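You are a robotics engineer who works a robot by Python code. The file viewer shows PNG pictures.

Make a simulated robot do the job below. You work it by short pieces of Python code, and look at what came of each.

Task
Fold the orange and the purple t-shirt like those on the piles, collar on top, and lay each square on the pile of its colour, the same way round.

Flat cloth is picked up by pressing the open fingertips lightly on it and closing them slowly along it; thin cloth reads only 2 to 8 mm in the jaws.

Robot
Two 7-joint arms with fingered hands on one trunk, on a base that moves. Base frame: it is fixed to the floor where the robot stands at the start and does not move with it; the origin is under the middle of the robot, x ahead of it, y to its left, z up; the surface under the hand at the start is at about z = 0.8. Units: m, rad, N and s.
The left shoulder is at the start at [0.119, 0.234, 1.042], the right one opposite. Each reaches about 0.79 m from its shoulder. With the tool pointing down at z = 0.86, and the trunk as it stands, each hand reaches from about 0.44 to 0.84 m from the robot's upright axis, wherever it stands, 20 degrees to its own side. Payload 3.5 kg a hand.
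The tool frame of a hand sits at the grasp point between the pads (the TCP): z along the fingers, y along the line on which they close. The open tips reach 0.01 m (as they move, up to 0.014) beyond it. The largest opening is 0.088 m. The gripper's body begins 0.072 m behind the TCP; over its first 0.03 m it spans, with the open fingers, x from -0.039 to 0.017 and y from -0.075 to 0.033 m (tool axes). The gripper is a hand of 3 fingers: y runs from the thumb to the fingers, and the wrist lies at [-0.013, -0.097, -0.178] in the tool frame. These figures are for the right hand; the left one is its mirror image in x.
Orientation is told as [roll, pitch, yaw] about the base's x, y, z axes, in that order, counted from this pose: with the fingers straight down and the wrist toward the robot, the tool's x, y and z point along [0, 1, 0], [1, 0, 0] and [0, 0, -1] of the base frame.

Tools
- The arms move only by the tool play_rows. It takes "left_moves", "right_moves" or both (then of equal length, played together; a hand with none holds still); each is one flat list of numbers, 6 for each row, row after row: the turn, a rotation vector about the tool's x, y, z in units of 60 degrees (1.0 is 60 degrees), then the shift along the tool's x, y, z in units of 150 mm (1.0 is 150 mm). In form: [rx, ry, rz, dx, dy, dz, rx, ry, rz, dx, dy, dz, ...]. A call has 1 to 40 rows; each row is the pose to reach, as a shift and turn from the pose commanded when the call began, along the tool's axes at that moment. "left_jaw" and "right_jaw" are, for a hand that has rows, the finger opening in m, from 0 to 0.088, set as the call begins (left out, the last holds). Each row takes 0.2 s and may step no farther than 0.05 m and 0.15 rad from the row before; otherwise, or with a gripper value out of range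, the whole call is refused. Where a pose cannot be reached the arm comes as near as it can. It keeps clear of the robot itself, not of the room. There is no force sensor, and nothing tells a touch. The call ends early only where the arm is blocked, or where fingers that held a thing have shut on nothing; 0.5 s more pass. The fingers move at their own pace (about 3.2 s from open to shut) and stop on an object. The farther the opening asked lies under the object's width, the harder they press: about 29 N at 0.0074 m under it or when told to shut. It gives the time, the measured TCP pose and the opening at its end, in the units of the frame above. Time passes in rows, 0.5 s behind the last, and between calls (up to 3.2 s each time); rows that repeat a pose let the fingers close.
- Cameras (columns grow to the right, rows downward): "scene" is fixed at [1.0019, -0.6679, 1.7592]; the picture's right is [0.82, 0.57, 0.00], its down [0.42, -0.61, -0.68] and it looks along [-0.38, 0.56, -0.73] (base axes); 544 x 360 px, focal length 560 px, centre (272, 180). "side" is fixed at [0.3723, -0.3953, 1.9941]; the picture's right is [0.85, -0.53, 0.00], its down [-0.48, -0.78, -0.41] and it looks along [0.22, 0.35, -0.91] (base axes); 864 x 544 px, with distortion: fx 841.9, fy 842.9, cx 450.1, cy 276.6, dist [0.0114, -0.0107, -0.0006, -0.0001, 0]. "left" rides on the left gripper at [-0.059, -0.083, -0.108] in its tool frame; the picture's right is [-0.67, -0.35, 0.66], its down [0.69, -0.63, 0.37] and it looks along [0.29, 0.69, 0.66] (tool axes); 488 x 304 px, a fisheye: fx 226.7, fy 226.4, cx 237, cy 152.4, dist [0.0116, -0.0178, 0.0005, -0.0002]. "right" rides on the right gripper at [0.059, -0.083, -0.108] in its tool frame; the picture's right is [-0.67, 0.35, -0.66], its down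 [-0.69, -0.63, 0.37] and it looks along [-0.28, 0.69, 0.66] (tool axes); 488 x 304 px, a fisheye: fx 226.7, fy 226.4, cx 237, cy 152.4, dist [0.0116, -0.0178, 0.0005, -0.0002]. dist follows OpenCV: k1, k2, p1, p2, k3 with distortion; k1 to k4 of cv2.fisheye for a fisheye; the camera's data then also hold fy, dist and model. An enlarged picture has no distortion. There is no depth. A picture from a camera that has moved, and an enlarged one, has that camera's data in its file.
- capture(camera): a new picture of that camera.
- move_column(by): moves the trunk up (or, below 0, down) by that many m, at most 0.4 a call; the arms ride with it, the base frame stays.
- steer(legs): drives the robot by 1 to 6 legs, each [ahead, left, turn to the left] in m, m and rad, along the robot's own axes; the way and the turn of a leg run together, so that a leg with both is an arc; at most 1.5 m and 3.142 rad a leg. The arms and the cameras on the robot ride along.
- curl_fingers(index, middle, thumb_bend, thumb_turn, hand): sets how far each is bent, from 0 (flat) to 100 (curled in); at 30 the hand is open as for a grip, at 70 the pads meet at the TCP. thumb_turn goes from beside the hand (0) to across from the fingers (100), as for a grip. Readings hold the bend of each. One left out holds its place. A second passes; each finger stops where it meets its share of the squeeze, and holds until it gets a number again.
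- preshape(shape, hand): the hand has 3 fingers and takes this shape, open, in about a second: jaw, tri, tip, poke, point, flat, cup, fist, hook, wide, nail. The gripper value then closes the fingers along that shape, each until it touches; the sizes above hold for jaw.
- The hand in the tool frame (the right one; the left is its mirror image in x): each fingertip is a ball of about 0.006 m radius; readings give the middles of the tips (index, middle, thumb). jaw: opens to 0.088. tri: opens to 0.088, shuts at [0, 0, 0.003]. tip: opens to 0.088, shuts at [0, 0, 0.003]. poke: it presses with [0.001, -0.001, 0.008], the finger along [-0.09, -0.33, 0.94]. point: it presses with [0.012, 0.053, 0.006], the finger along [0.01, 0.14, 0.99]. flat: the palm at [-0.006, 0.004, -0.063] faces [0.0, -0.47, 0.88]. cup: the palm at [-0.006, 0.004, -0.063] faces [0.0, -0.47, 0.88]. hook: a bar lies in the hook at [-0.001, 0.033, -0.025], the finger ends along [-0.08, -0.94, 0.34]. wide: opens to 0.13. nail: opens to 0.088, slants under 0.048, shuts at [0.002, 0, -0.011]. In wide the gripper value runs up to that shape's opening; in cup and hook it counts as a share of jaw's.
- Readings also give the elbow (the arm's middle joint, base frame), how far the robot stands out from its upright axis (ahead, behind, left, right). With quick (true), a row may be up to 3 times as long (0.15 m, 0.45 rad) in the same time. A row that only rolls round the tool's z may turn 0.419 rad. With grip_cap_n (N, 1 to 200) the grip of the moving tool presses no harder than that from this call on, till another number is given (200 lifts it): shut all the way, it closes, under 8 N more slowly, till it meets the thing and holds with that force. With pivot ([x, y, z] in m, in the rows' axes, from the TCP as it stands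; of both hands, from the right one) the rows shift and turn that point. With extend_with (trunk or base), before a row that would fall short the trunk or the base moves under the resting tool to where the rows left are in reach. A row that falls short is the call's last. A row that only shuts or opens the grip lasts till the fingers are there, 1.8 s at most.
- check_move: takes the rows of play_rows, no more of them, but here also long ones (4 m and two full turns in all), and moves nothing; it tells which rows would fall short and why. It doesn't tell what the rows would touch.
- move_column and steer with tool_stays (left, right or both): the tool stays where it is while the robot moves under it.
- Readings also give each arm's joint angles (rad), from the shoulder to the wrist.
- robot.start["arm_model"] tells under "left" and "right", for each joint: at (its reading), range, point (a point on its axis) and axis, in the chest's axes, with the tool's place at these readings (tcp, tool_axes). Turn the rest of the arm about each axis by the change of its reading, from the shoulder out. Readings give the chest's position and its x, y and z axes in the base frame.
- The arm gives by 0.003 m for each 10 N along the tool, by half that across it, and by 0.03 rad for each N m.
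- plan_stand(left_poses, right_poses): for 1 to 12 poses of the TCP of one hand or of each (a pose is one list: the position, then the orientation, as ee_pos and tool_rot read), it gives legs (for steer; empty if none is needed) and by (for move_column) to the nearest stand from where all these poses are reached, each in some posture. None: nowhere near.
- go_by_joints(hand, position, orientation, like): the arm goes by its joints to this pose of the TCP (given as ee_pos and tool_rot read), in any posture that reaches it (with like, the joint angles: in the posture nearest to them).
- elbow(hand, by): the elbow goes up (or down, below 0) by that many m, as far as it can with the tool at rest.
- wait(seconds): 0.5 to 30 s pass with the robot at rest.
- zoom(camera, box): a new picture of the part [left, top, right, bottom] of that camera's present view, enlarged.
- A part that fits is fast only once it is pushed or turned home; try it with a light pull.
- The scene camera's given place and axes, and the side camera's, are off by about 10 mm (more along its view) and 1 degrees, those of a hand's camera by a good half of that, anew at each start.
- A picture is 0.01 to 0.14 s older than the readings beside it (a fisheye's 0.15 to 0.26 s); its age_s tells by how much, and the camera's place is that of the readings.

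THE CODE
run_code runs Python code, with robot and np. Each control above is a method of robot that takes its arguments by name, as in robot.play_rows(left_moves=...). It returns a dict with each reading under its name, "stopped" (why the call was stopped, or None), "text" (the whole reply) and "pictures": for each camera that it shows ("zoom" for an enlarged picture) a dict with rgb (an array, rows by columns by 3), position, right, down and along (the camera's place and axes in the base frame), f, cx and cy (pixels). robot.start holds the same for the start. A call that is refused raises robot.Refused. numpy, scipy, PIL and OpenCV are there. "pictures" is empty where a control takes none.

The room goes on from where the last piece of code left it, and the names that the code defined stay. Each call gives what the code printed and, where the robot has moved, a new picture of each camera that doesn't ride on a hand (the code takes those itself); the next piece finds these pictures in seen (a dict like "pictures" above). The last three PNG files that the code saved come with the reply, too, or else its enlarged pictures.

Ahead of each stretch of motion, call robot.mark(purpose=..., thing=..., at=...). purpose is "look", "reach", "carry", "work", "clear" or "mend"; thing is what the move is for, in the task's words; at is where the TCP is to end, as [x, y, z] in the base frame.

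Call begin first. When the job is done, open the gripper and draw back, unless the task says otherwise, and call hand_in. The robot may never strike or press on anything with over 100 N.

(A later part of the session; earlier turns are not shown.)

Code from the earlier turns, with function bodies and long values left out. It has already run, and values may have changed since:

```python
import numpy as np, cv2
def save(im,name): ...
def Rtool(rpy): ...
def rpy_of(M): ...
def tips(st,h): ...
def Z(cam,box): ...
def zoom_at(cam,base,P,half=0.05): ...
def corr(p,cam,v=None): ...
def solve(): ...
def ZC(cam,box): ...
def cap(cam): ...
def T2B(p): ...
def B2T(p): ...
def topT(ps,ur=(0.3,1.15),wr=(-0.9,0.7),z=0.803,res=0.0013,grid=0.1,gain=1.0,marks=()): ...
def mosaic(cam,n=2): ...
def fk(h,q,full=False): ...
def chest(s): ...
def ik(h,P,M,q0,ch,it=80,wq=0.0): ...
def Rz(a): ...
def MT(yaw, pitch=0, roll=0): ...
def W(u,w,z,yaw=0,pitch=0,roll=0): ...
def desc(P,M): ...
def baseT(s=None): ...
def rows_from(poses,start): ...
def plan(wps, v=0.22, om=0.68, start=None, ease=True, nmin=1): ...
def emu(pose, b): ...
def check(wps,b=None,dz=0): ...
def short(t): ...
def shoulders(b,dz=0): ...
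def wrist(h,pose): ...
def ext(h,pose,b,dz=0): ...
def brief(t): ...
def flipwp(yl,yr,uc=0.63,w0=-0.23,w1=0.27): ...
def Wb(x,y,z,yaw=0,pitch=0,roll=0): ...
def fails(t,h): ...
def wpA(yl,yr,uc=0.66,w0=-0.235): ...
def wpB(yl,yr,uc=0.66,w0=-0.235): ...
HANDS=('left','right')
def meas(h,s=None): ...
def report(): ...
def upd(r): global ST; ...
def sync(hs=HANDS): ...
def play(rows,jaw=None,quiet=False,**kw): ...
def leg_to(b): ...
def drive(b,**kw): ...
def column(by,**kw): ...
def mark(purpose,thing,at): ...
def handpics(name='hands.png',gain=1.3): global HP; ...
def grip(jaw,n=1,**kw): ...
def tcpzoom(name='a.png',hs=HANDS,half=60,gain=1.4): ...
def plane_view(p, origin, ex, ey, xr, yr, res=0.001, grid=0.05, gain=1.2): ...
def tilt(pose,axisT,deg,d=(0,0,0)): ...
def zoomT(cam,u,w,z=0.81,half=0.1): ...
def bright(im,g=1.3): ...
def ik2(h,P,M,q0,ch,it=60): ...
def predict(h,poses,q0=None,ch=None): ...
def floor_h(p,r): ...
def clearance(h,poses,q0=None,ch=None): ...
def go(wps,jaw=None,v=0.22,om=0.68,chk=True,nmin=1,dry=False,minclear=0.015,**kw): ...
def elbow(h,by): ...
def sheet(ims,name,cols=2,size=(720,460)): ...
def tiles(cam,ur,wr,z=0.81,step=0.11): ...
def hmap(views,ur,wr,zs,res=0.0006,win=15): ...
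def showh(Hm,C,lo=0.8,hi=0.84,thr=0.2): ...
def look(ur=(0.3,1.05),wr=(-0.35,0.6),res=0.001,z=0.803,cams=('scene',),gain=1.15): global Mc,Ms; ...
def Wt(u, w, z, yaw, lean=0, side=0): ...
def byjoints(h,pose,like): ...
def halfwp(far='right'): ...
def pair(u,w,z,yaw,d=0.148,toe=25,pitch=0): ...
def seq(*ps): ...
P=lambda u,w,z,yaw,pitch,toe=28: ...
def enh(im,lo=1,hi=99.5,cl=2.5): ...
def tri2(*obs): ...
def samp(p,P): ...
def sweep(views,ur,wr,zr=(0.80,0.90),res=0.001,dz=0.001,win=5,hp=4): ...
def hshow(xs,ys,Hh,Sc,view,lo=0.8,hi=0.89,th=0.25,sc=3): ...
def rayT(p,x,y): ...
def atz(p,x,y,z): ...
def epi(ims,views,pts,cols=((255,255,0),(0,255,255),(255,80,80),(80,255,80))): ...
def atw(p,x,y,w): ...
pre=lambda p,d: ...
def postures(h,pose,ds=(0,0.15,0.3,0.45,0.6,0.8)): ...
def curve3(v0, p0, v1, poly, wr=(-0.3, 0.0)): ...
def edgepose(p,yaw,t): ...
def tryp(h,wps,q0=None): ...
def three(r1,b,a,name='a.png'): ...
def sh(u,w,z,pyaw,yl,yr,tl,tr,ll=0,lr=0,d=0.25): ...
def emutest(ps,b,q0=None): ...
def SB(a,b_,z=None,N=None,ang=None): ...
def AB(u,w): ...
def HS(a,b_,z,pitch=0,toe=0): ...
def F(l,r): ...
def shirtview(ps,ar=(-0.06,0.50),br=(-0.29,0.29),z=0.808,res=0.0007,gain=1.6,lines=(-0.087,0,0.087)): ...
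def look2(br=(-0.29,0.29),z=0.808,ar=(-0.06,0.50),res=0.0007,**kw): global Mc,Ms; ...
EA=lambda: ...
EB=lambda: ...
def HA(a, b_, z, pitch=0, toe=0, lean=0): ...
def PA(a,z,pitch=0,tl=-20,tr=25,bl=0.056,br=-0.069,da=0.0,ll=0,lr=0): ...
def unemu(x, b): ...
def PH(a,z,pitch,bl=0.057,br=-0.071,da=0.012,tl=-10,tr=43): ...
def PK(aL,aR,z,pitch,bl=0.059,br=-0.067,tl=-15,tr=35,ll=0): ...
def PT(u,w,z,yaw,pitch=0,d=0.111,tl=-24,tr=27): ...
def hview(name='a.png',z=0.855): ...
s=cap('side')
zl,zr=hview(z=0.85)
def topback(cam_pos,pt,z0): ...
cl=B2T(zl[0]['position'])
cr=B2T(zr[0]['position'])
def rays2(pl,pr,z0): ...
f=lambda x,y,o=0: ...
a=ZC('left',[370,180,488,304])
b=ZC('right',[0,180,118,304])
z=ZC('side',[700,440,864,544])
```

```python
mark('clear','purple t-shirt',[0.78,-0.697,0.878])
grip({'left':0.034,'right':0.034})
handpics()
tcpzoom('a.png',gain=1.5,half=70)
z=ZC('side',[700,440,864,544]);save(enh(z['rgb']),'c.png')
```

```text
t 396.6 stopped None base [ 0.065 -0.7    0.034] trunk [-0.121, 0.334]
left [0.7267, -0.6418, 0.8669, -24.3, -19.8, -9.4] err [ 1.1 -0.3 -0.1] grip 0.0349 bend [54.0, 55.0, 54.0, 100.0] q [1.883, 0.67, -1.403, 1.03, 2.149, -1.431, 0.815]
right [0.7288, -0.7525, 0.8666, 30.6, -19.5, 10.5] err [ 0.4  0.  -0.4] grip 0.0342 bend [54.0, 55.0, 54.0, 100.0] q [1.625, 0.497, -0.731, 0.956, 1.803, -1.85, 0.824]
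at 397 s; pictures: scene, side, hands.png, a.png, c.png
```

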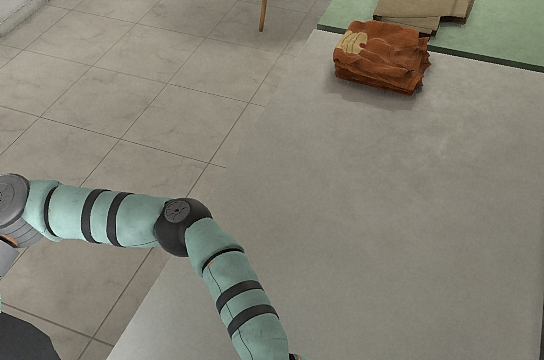

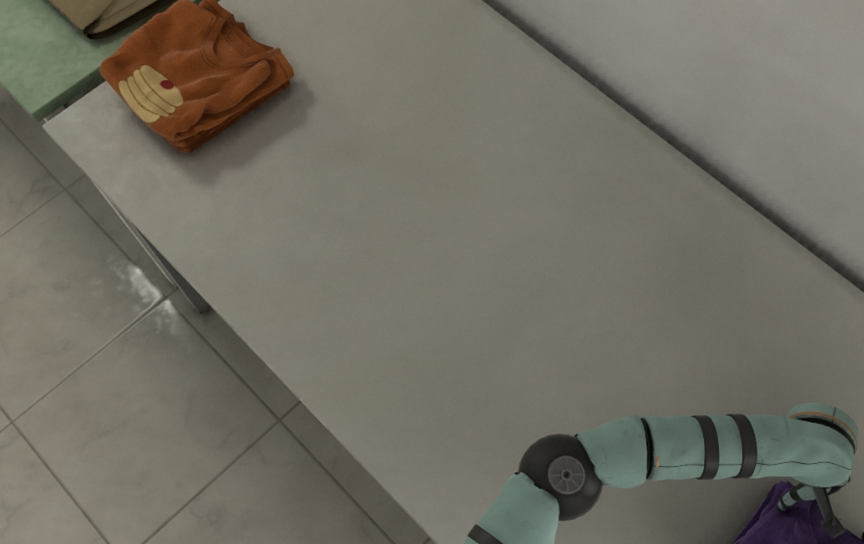

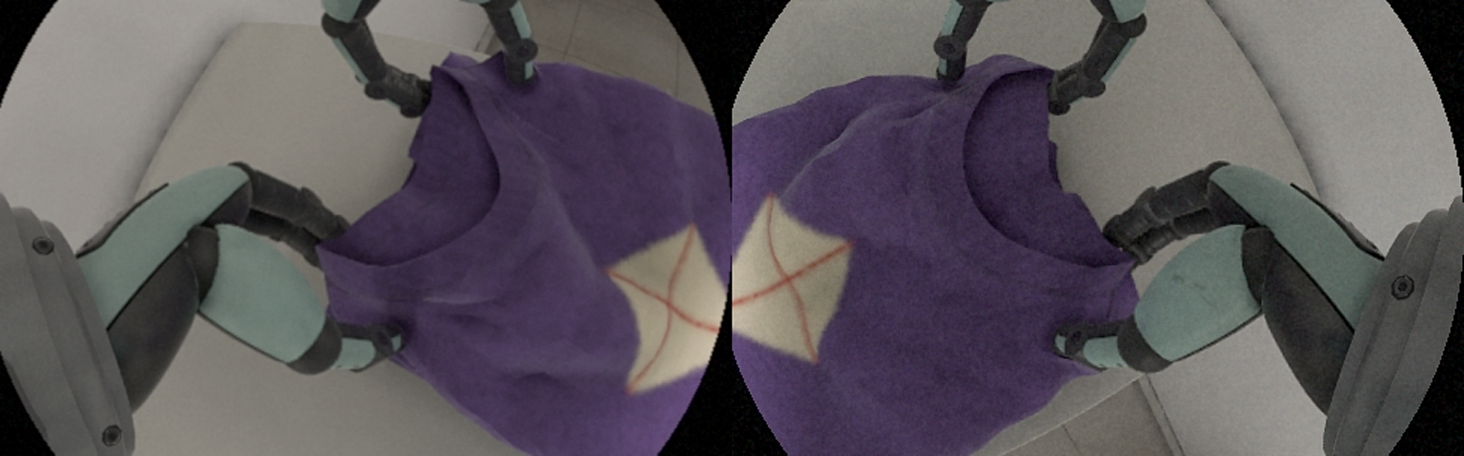

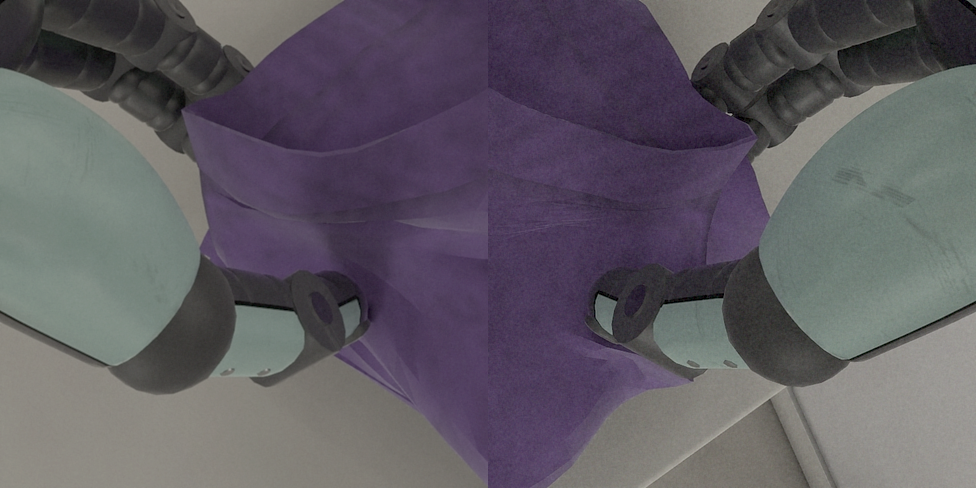

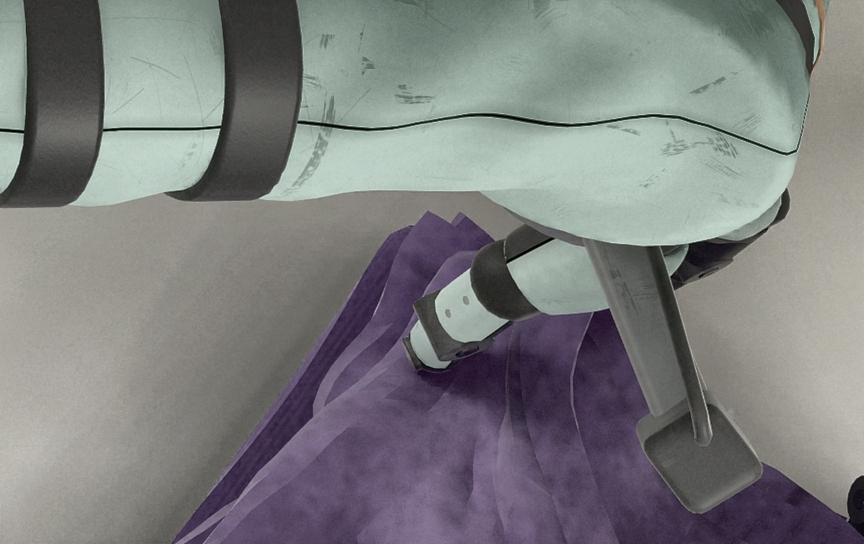

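```python
ok=go(seq(PT(0.745,-0.697,0.877,1.5,-20,d=0.114),PT(0.775,-0.697,0.893,1.5,-12,d=0.125),PT(0.782,-0.697,0.91,1.5,-8,d=0.135)),jaw={'left':0.042,'right':0.042},v=0.07)
handpics()
zl,zr=hview(z=0.855)
z=ZC('side',[700,440,864,544]);save(enh(z['rgb']),'c.png')
```

```text
t 398.5 stopped None base [ 0.065 -0.7    0.034] trunk [-0.121, 0.334]
left [0.781, -0.6302, 0.91, -22.9, -7.4, -3.4] err [ 0.8 -0.7  0. ] grip 0.041 bend [51.0, 51.0, 53.0, 100.0] q [1.944, 0.674, -1.412, 0.956, 1.997, -1.276, 0.698]
right [0.7847, -0.7646, 0.9098, 28.9, -7.4, 3.7] err [ 0.9 -0.1 -0.2] grip 0.0406 bend [51.0, 51.0, 53.0, 100.0] q [1.7, 0.504, -0.707, 0.867, 1.611, -1.649, 0.621]
at 398 s; pictures: scene, side, hands.png, a.png, c.png
```

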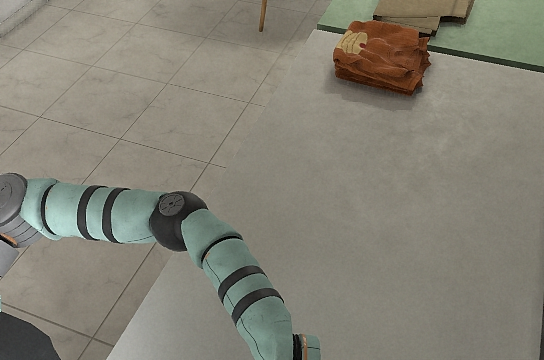

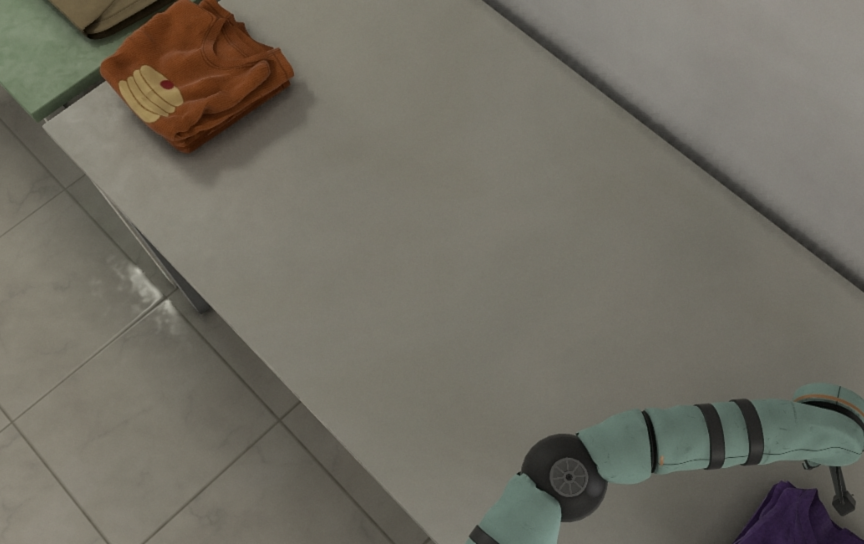

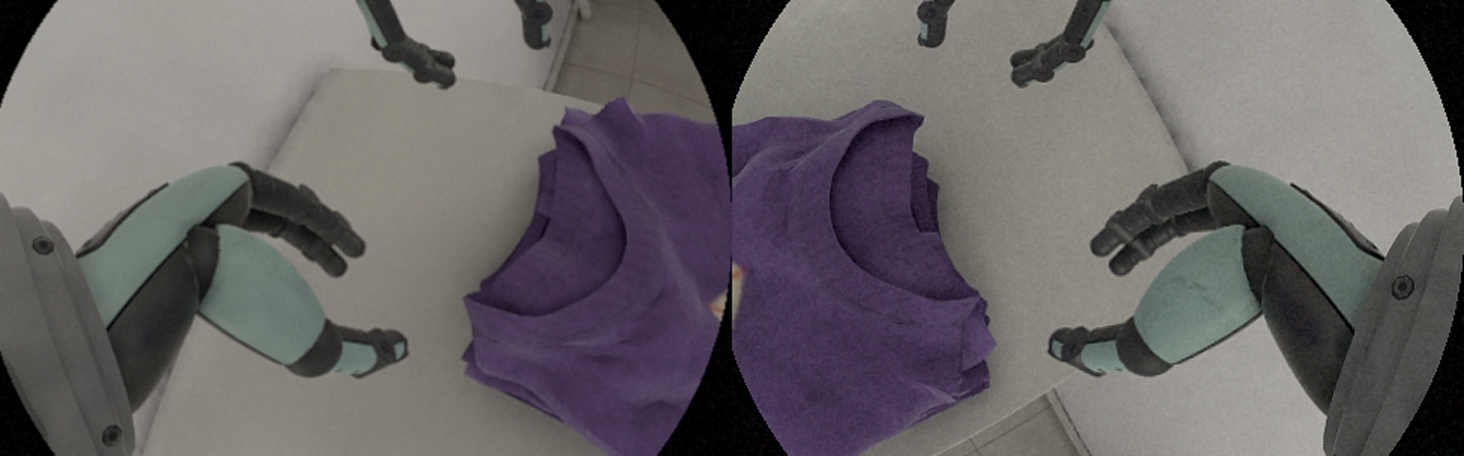

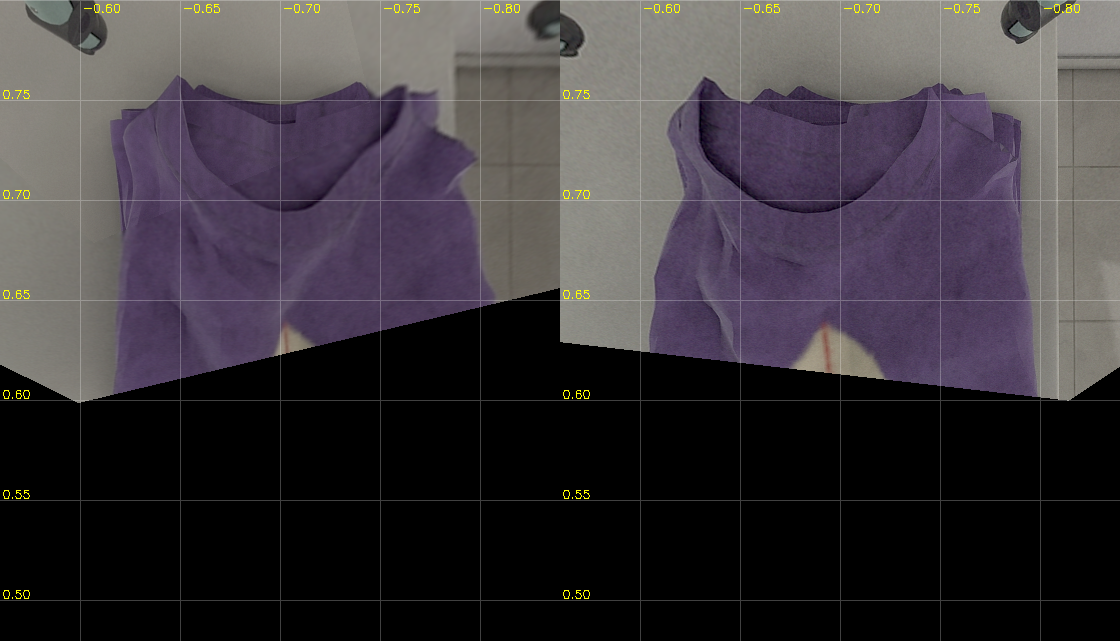

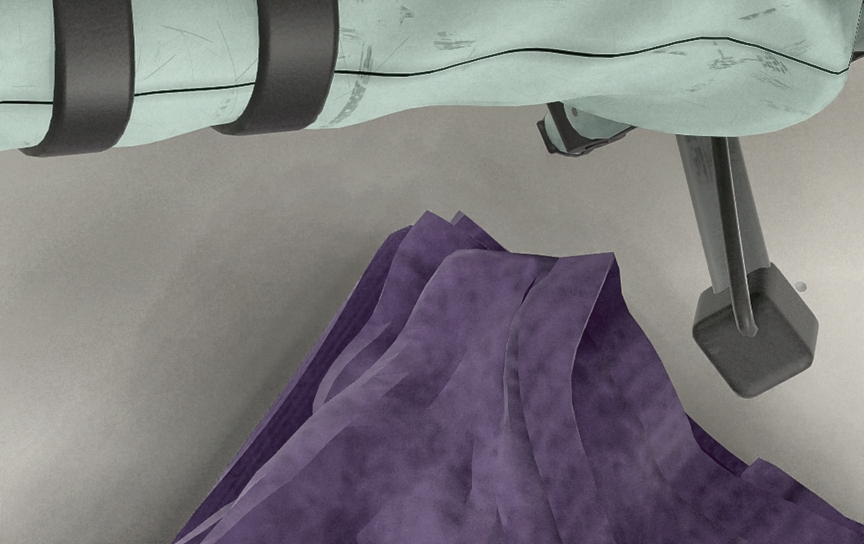

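```python
mark('clear','purple t-shirt',[0.50,-0.70,0.97])
wp=seq(PT(0.75,-0.697,0.95,1.5,-6,d=0.18),PT(0.62,-0.698,0.975,0,-4,d=0.27,tl=-24,tr=24),PT(0.50,-0.70,0.97,0,-2,d=0.32,tl=-24,tr=24))
for h in HANDS: print(h,[round(ext(h,p,baseT()),3) for p in wp[h]])
go(wp,v=0.2,dry=True)
```

```text
left [0.516, 0.387, 0.264]
right [0.525, 0.387, 0.264]
left rows 10 clear (0.155, 'hand', 0) end q [ 2.13  1.57 -1.42  2.42  1.89 -1.32  1.38] elbow [ 0.32 -0.22  1.16] ikerr 0.0001
right rows 10 clear (0.155, 'hand', 0) end q [ 1.42  1.34 -0.55  2.4   2.03 -1.85  1.56] elbow [ 0.37 -1.18  1.06] ikerr 0.0001
dry ok
at 398 s; pictures: scene, side
```

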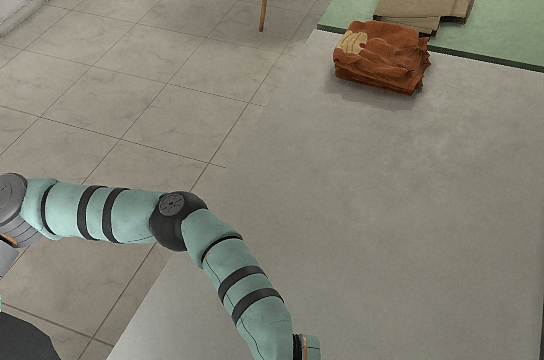

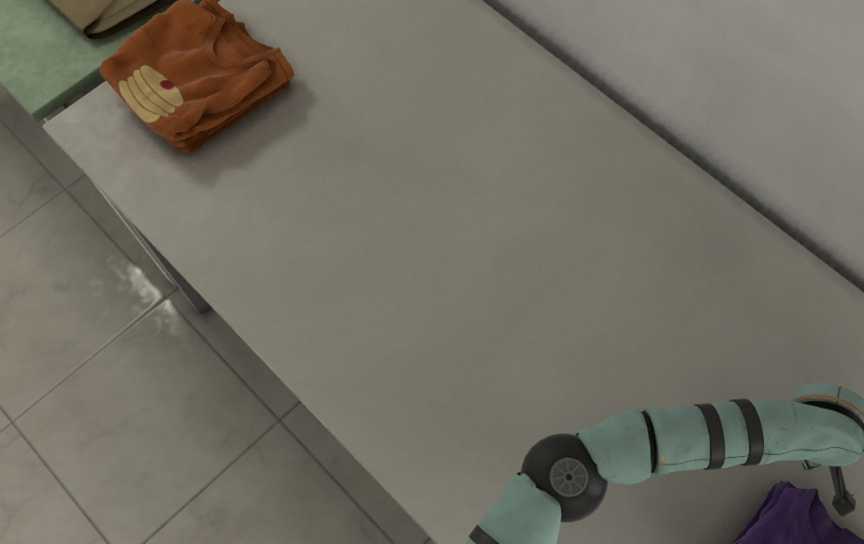

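```python
mark('clear','purple t-shirt',[0.52,-0.70,0.97])
wp=seq(PT(0.75,-0.697,0.95,1.5,-6,d=0.18),PT(0.63,-0.698,0.975,0,-4,d=0.26,tl=-24,tr=24),PT(0.52,-0.70,0.97,0,-2,d=0.30,tl=-24,tr=24))
go(wp,v=0.2,jaw={'left':0.06,'right':0.06})
handpics()
```

```text
t 400.8 stopped None base [ 0.065 -0.7    0.034] trunk [-0.121, 0.334]
left [0.5207, -0.5498, 0.9693, -23.9, -2.0, -0.9] err [ 0.7  0.2 -0.7] grip 0.0586 bend [43.0, 43.0, 43.0, 99.0] q [2.115, 1.501, -1.414, 2.354, 1.881, -1.326, 1.379]
right [0.5207, -0.85, 0.9697, 24.3, -1.9, 0.8] err [ 0.7  0.  -0.3] grip 0.0598 bend [43.0, 43.0, 43.0, 99.0] q [1.456, 1.279, -0.597, 2.334, 2.004, -1.862, 1.546]
at 401 s; pictures: scene, side, hands.png
```

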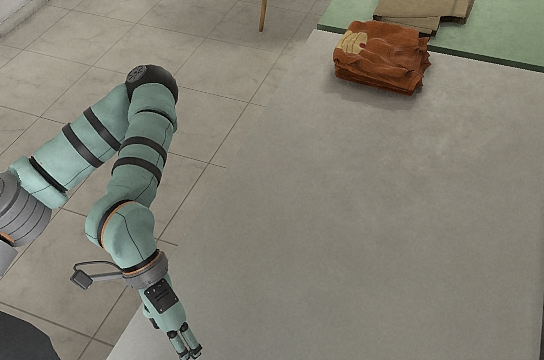

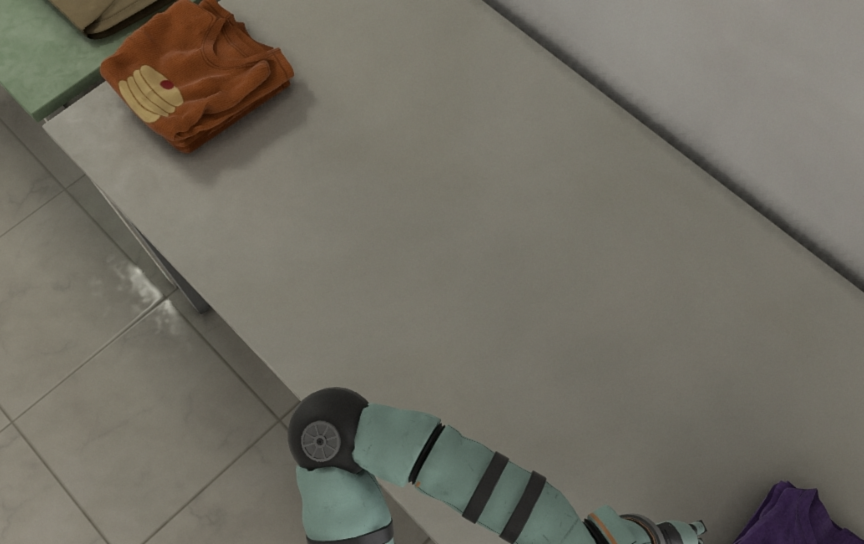

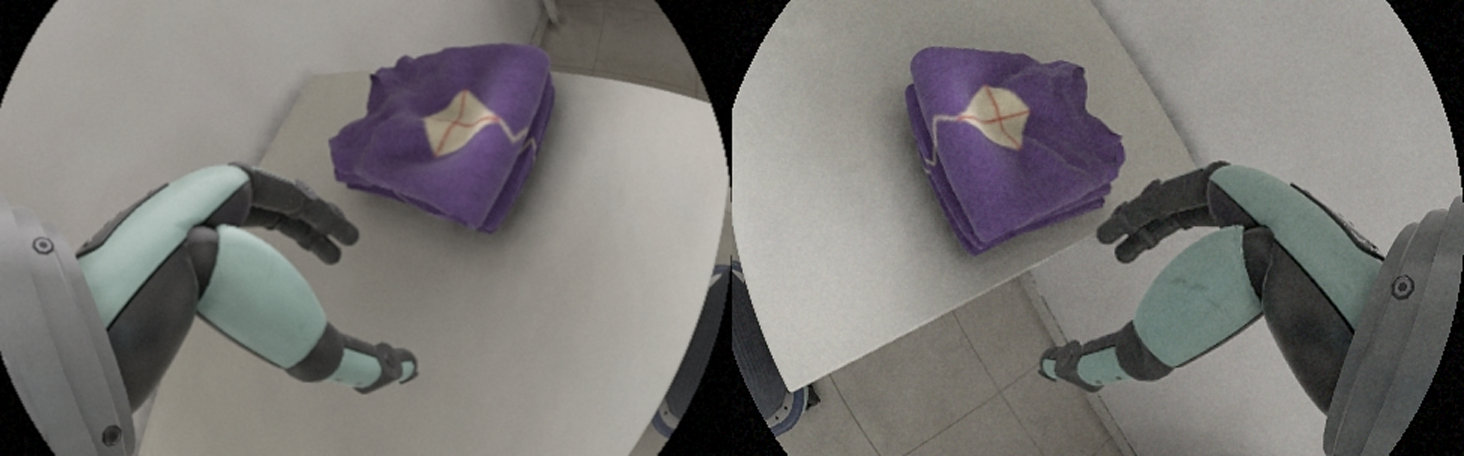

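```python
zl=ZC('left',[205,10,385,170]);zr=ZC('right',[100,15,280,180])
save(np.hstack([cv2.resize(enh(z['rgb']),(760,700),interpolation=cv2.INTER_CUBIC) for z in (zl,zr)]),'b.png')
save(np.vstack([np.hstack([topT(zz,(0.50,0.82),(-0.84,-0.56),z=z,res=0.0006,grid=0.05,gain=1.5) for zz in (zl,zr)]) for z in (0.86,0.825)]),'a.png')
a=ZC('side',[80,0,320,170]);b=ZC('scene',[320,5,445,105])
save(np.hstack([cv2.resize(enh(a['rgb']),(850,600)),cv2.resize(enh(b['rgb']),(750,600))]),'c.png')
print(zl['rgb'].shape,zr['rgb'].shape,B2T(zl['position']),B2T(zr['position']))
```

```text
(488, 488, 3) (488, 488, 3) [ 0.42680916 -0.57090624  1.08048126] [ 0.4245585  -0.82851328  1.07883393]
at 401 s; pictures: b.png, a.png, c.png
```

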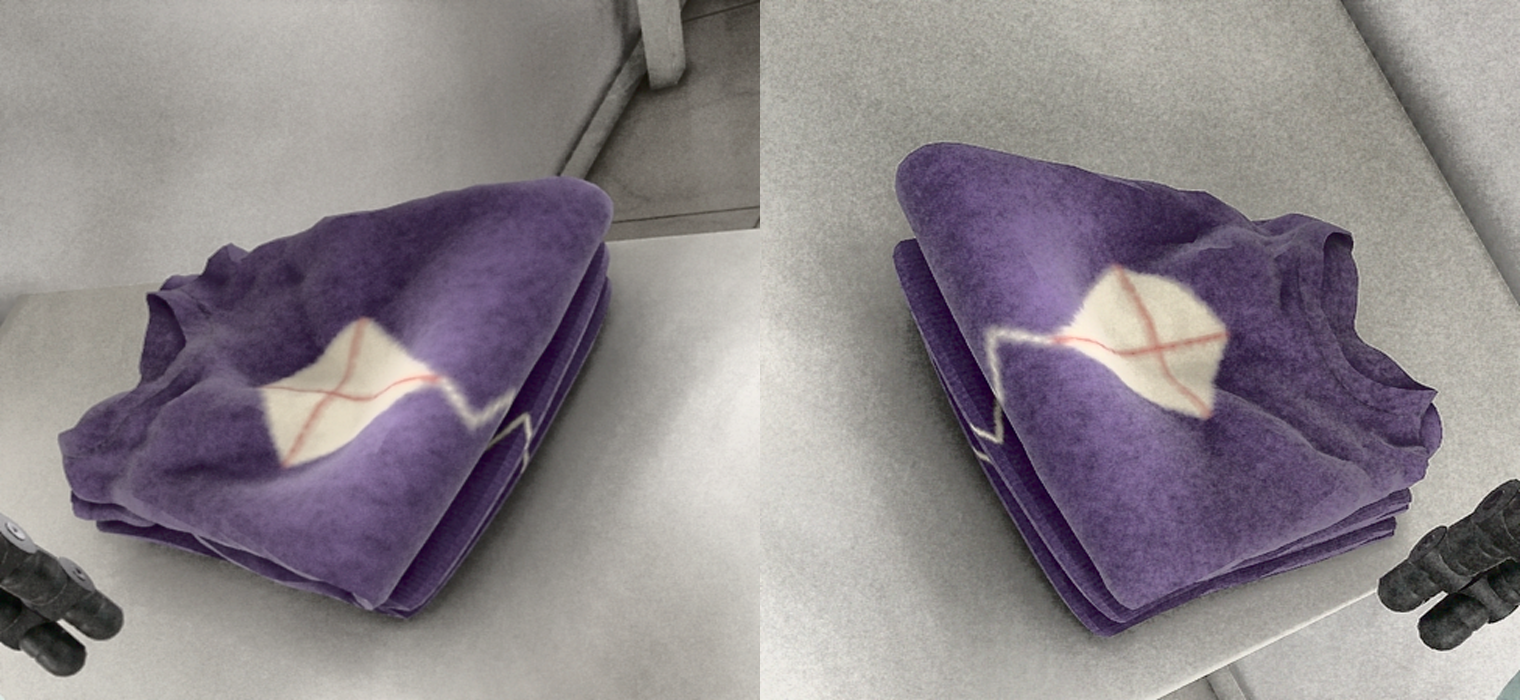

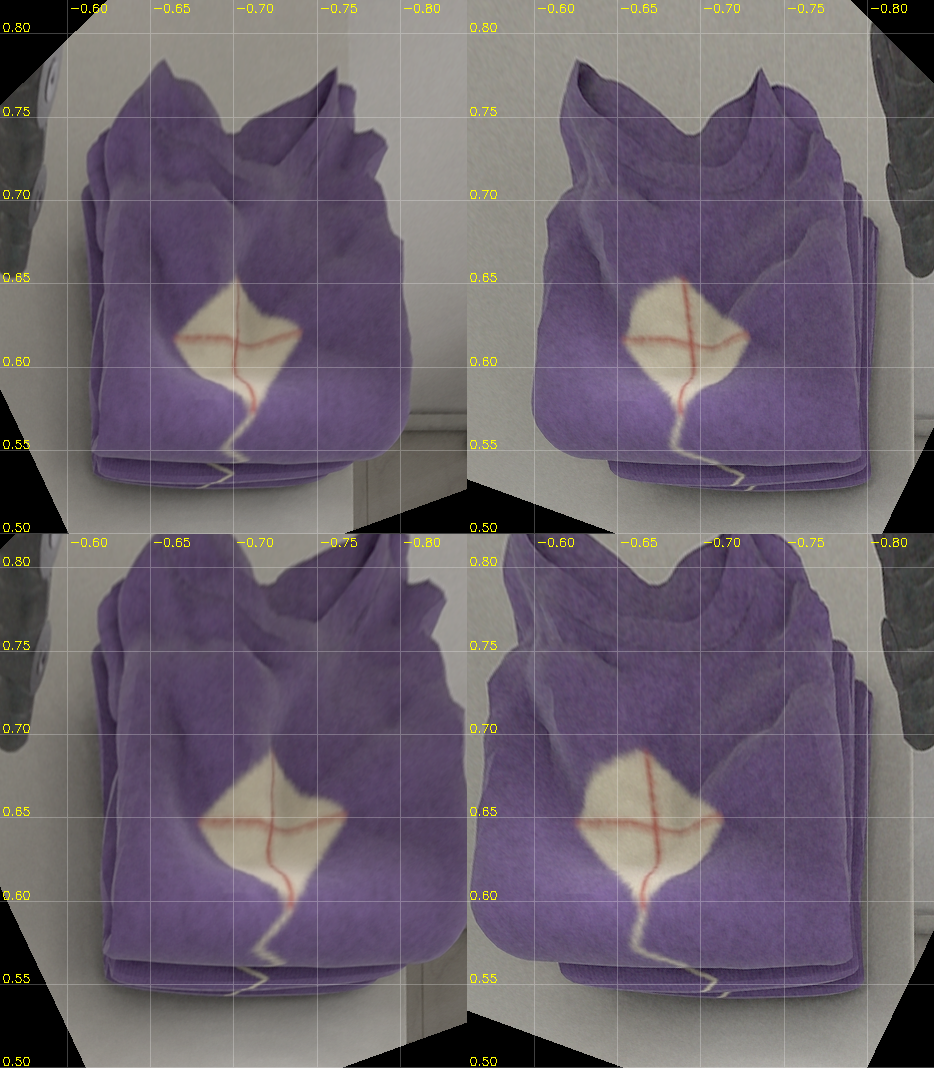

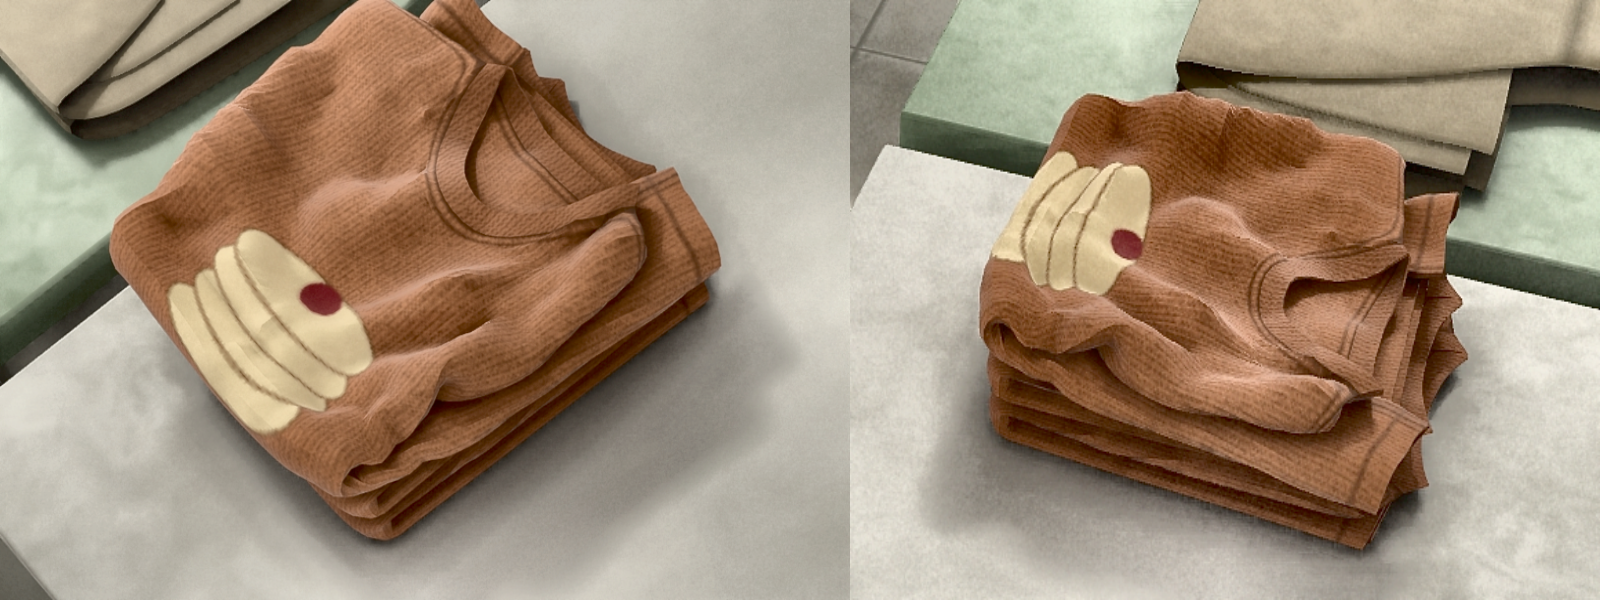

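```python
s=lambda x,y,o=0:((x-o)*488/760,y*488/700)
pts={'cross':((334,393),(1157,349)),'kite top':((263,389),(1226,334)),'kite L':((285,466),(1116,265)),'kite R':((363,318),(1210,417)),'kite bot':((440,378),(1057,340)),'string1':((478,421),(993,332)),'neckL':((59,433),(1352,234)),'neckR':((147,293),(1438,390)),'pile string':((525,416),(998,440))}
for k,(a,b) in pts.items(): print(k,tri2((zl,s(*a)),(zr,s(*b,760))))
# plane sweep
zs=np.arange(0.82,0.905,0.002);C=[]
for z in zs:
    A,B=[cv2.cvtColor(topT(p,(0.52,0.78),(-0.81,-0.59),z=z,res=0.001,grid=0),cv2.COLOR_RGB2GRAY).astype(np.float32) for p in (zl,zr)]
    hp=lambda I:cv2.GaussianBlur(I,(0,0),1.2)-cv2.GaussianBlur(I,(0,0),5)
    A,B=hp(A),hp(B);g=lambda I:cv2.GaussianBlur(I,(0,0),8)
    C.append(g(A*B)/np.sqrt(g(A*A)*g(B*B)+1e-6))
C=np.array(C);H=zs[C.argmax(0)];Q=C.max(0)
np.set_printoptions(linewidth=200)
print(np.where(Q>0.45,(H-0.8)*1000,0)[10::15,20::15].round().astype(int))
```

```text
cross (array([ 0.6084, -0.6984,  0.8657]), np.float64(0.0001))
kite top (array([ 0.6426, -0.6957,  0.8692]), np.float64(0.0003))
kite L (array([ 0.6088, -0.6603,  0.8688]), np.float64(0.0001))
kite R (array([ 0.6123, -0.7334,  0.869 ]), np.float64(0.0003))
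kite bot (array([ 0.5603, -0.7002,  0.8788]), np.float64(0.0004))
string1 (array([ 0.5456, -0.69  ,  0.8695]), np.float64(0.001))
neckL (array([ 0.7451, -0.6491,  0.8842]), np.float64(0.0001))
neckR (array([ 0.7477, -0.7443,  0.8799]), np.float64(0.0005))
pile string (array([ 0.5479, -0.7133,  0.8347]), np.float64(0.0004))
[[ 0  0 80 82  0  0  0  0 76 78  0  0  0  0]
 [ 0 80 82 82 80 78 68 72 76 78 78 74  0 68]
 [72 74 80 80 78 76 64 70 74 78  0  0  0  0]
 [52 52  0 80 68 66 64 66 72 76  0  0 72 30]
 [ 0  0  0  0  0  0  0 70 70 66 66 56 56 56]
 [ 0 48 86 86  0  0  0 72  0 64  0  0  0 50]
 [62 20 44  0  0 84 84 28  0  0  0  0  0 54]
 [22 42 78  0  0 84 82 70 68 70 70  0 56 56]
 [ 0 26 76 76  0 74 72 66 70 70 70  0 58 56]
 [ 0  0  0 76 78 76  0 66 70 70  0 76 58 58]
 [ 0  0 92 72 78 78 68 66 70 70  0 74 74 60]
 [ 0  0  0 70 70 70 64 66 68 68 72 74 62 60]
 [72 72  0 70 68 72  0 68 68 68 76 76 54 60]
 [ 0  0  0 70 70 76 78  0  0 20 20 22 54 52]
 [ 0  0 42 54 20 32 78 78 36 30 32 38  0  0]
 [ 0  0  0 56 70 38 34 34 34 20 20  0  0  0]
 [ 0  0 20 20 30 32 32 32 20 20 20 20  0 54]]
at 401 s; pictures: none, as the robot has not moved
```

```python
a=ZC('left',[215,75,300,150]);b=ZC('left',[275,95,355,165]);c=ZC('right',[190,70,275,150]);d=ZC('right',[130,105,215,178]);e=ZC('side',[725,465,864,544])
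sheet([enh(x['rgb']) for x in (a,b,c,d)],'b.png',2,(700,600))
save(enh(e['rgb']),'c.png')
```

```text
at 401 s; pictures: b.png, c.png
```

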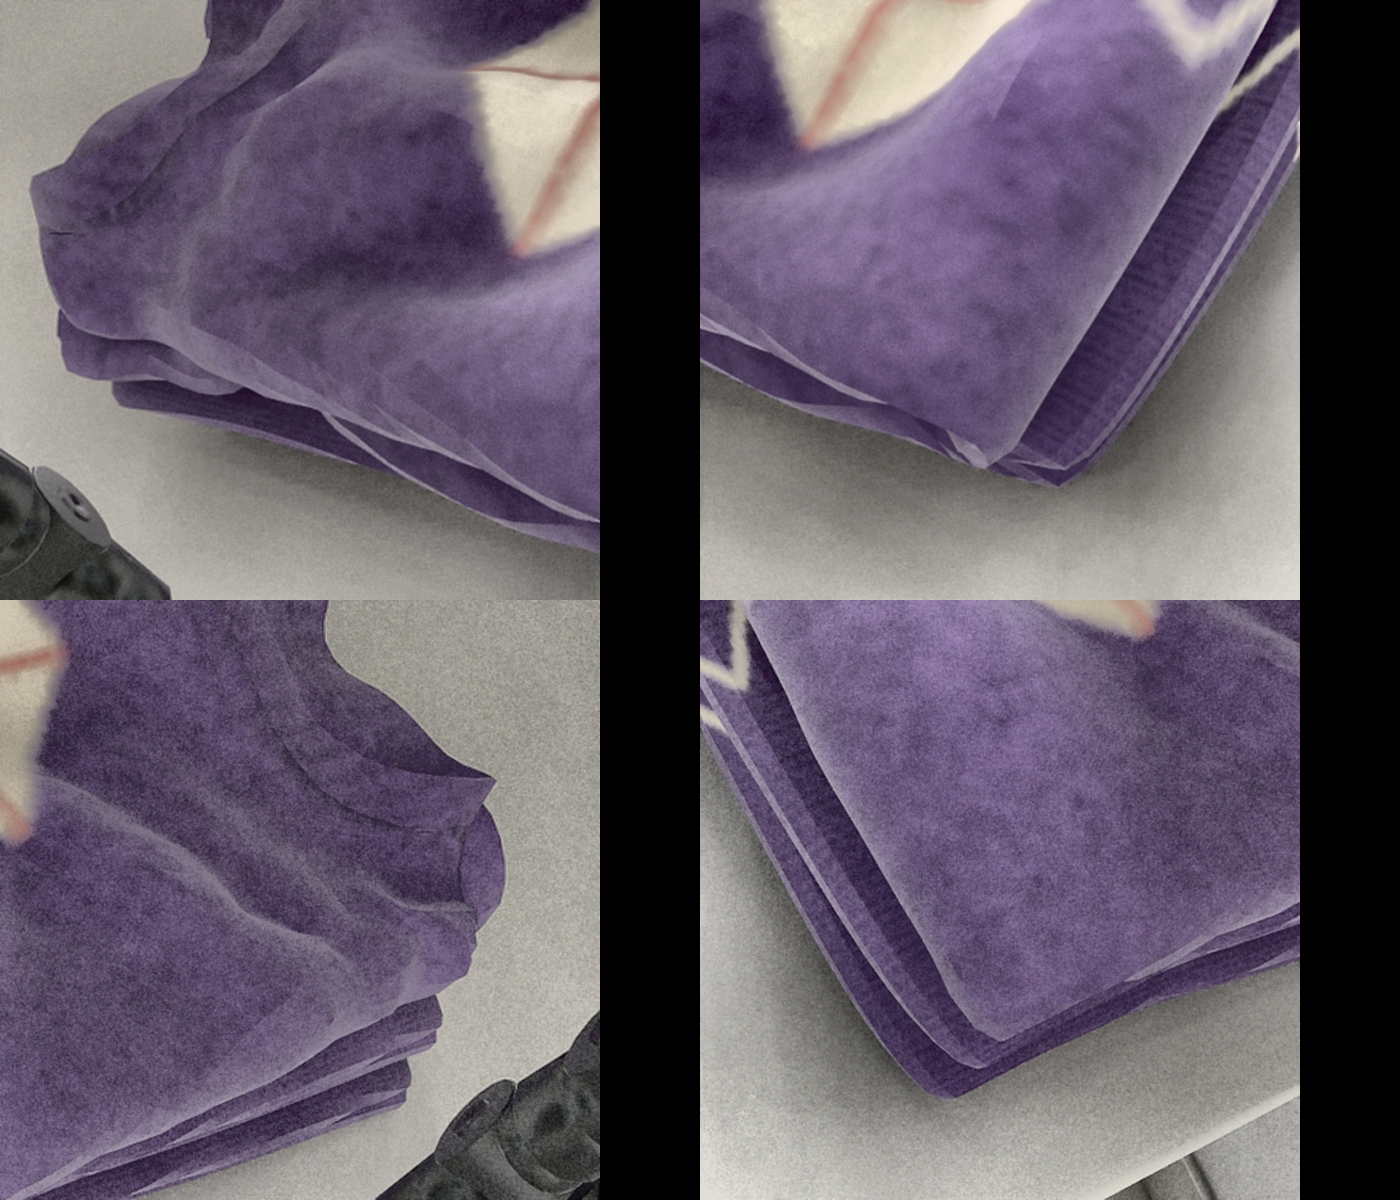

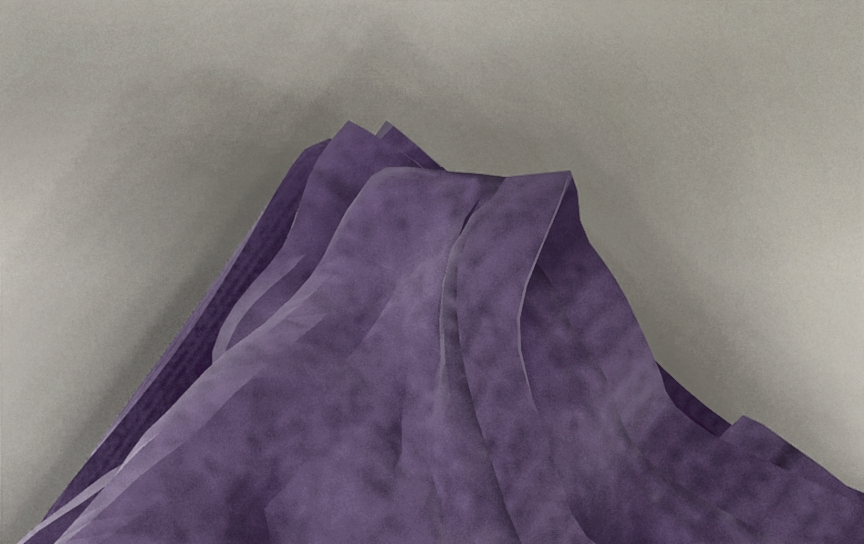

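Request:
hand_in()

```text
Handed in.
```

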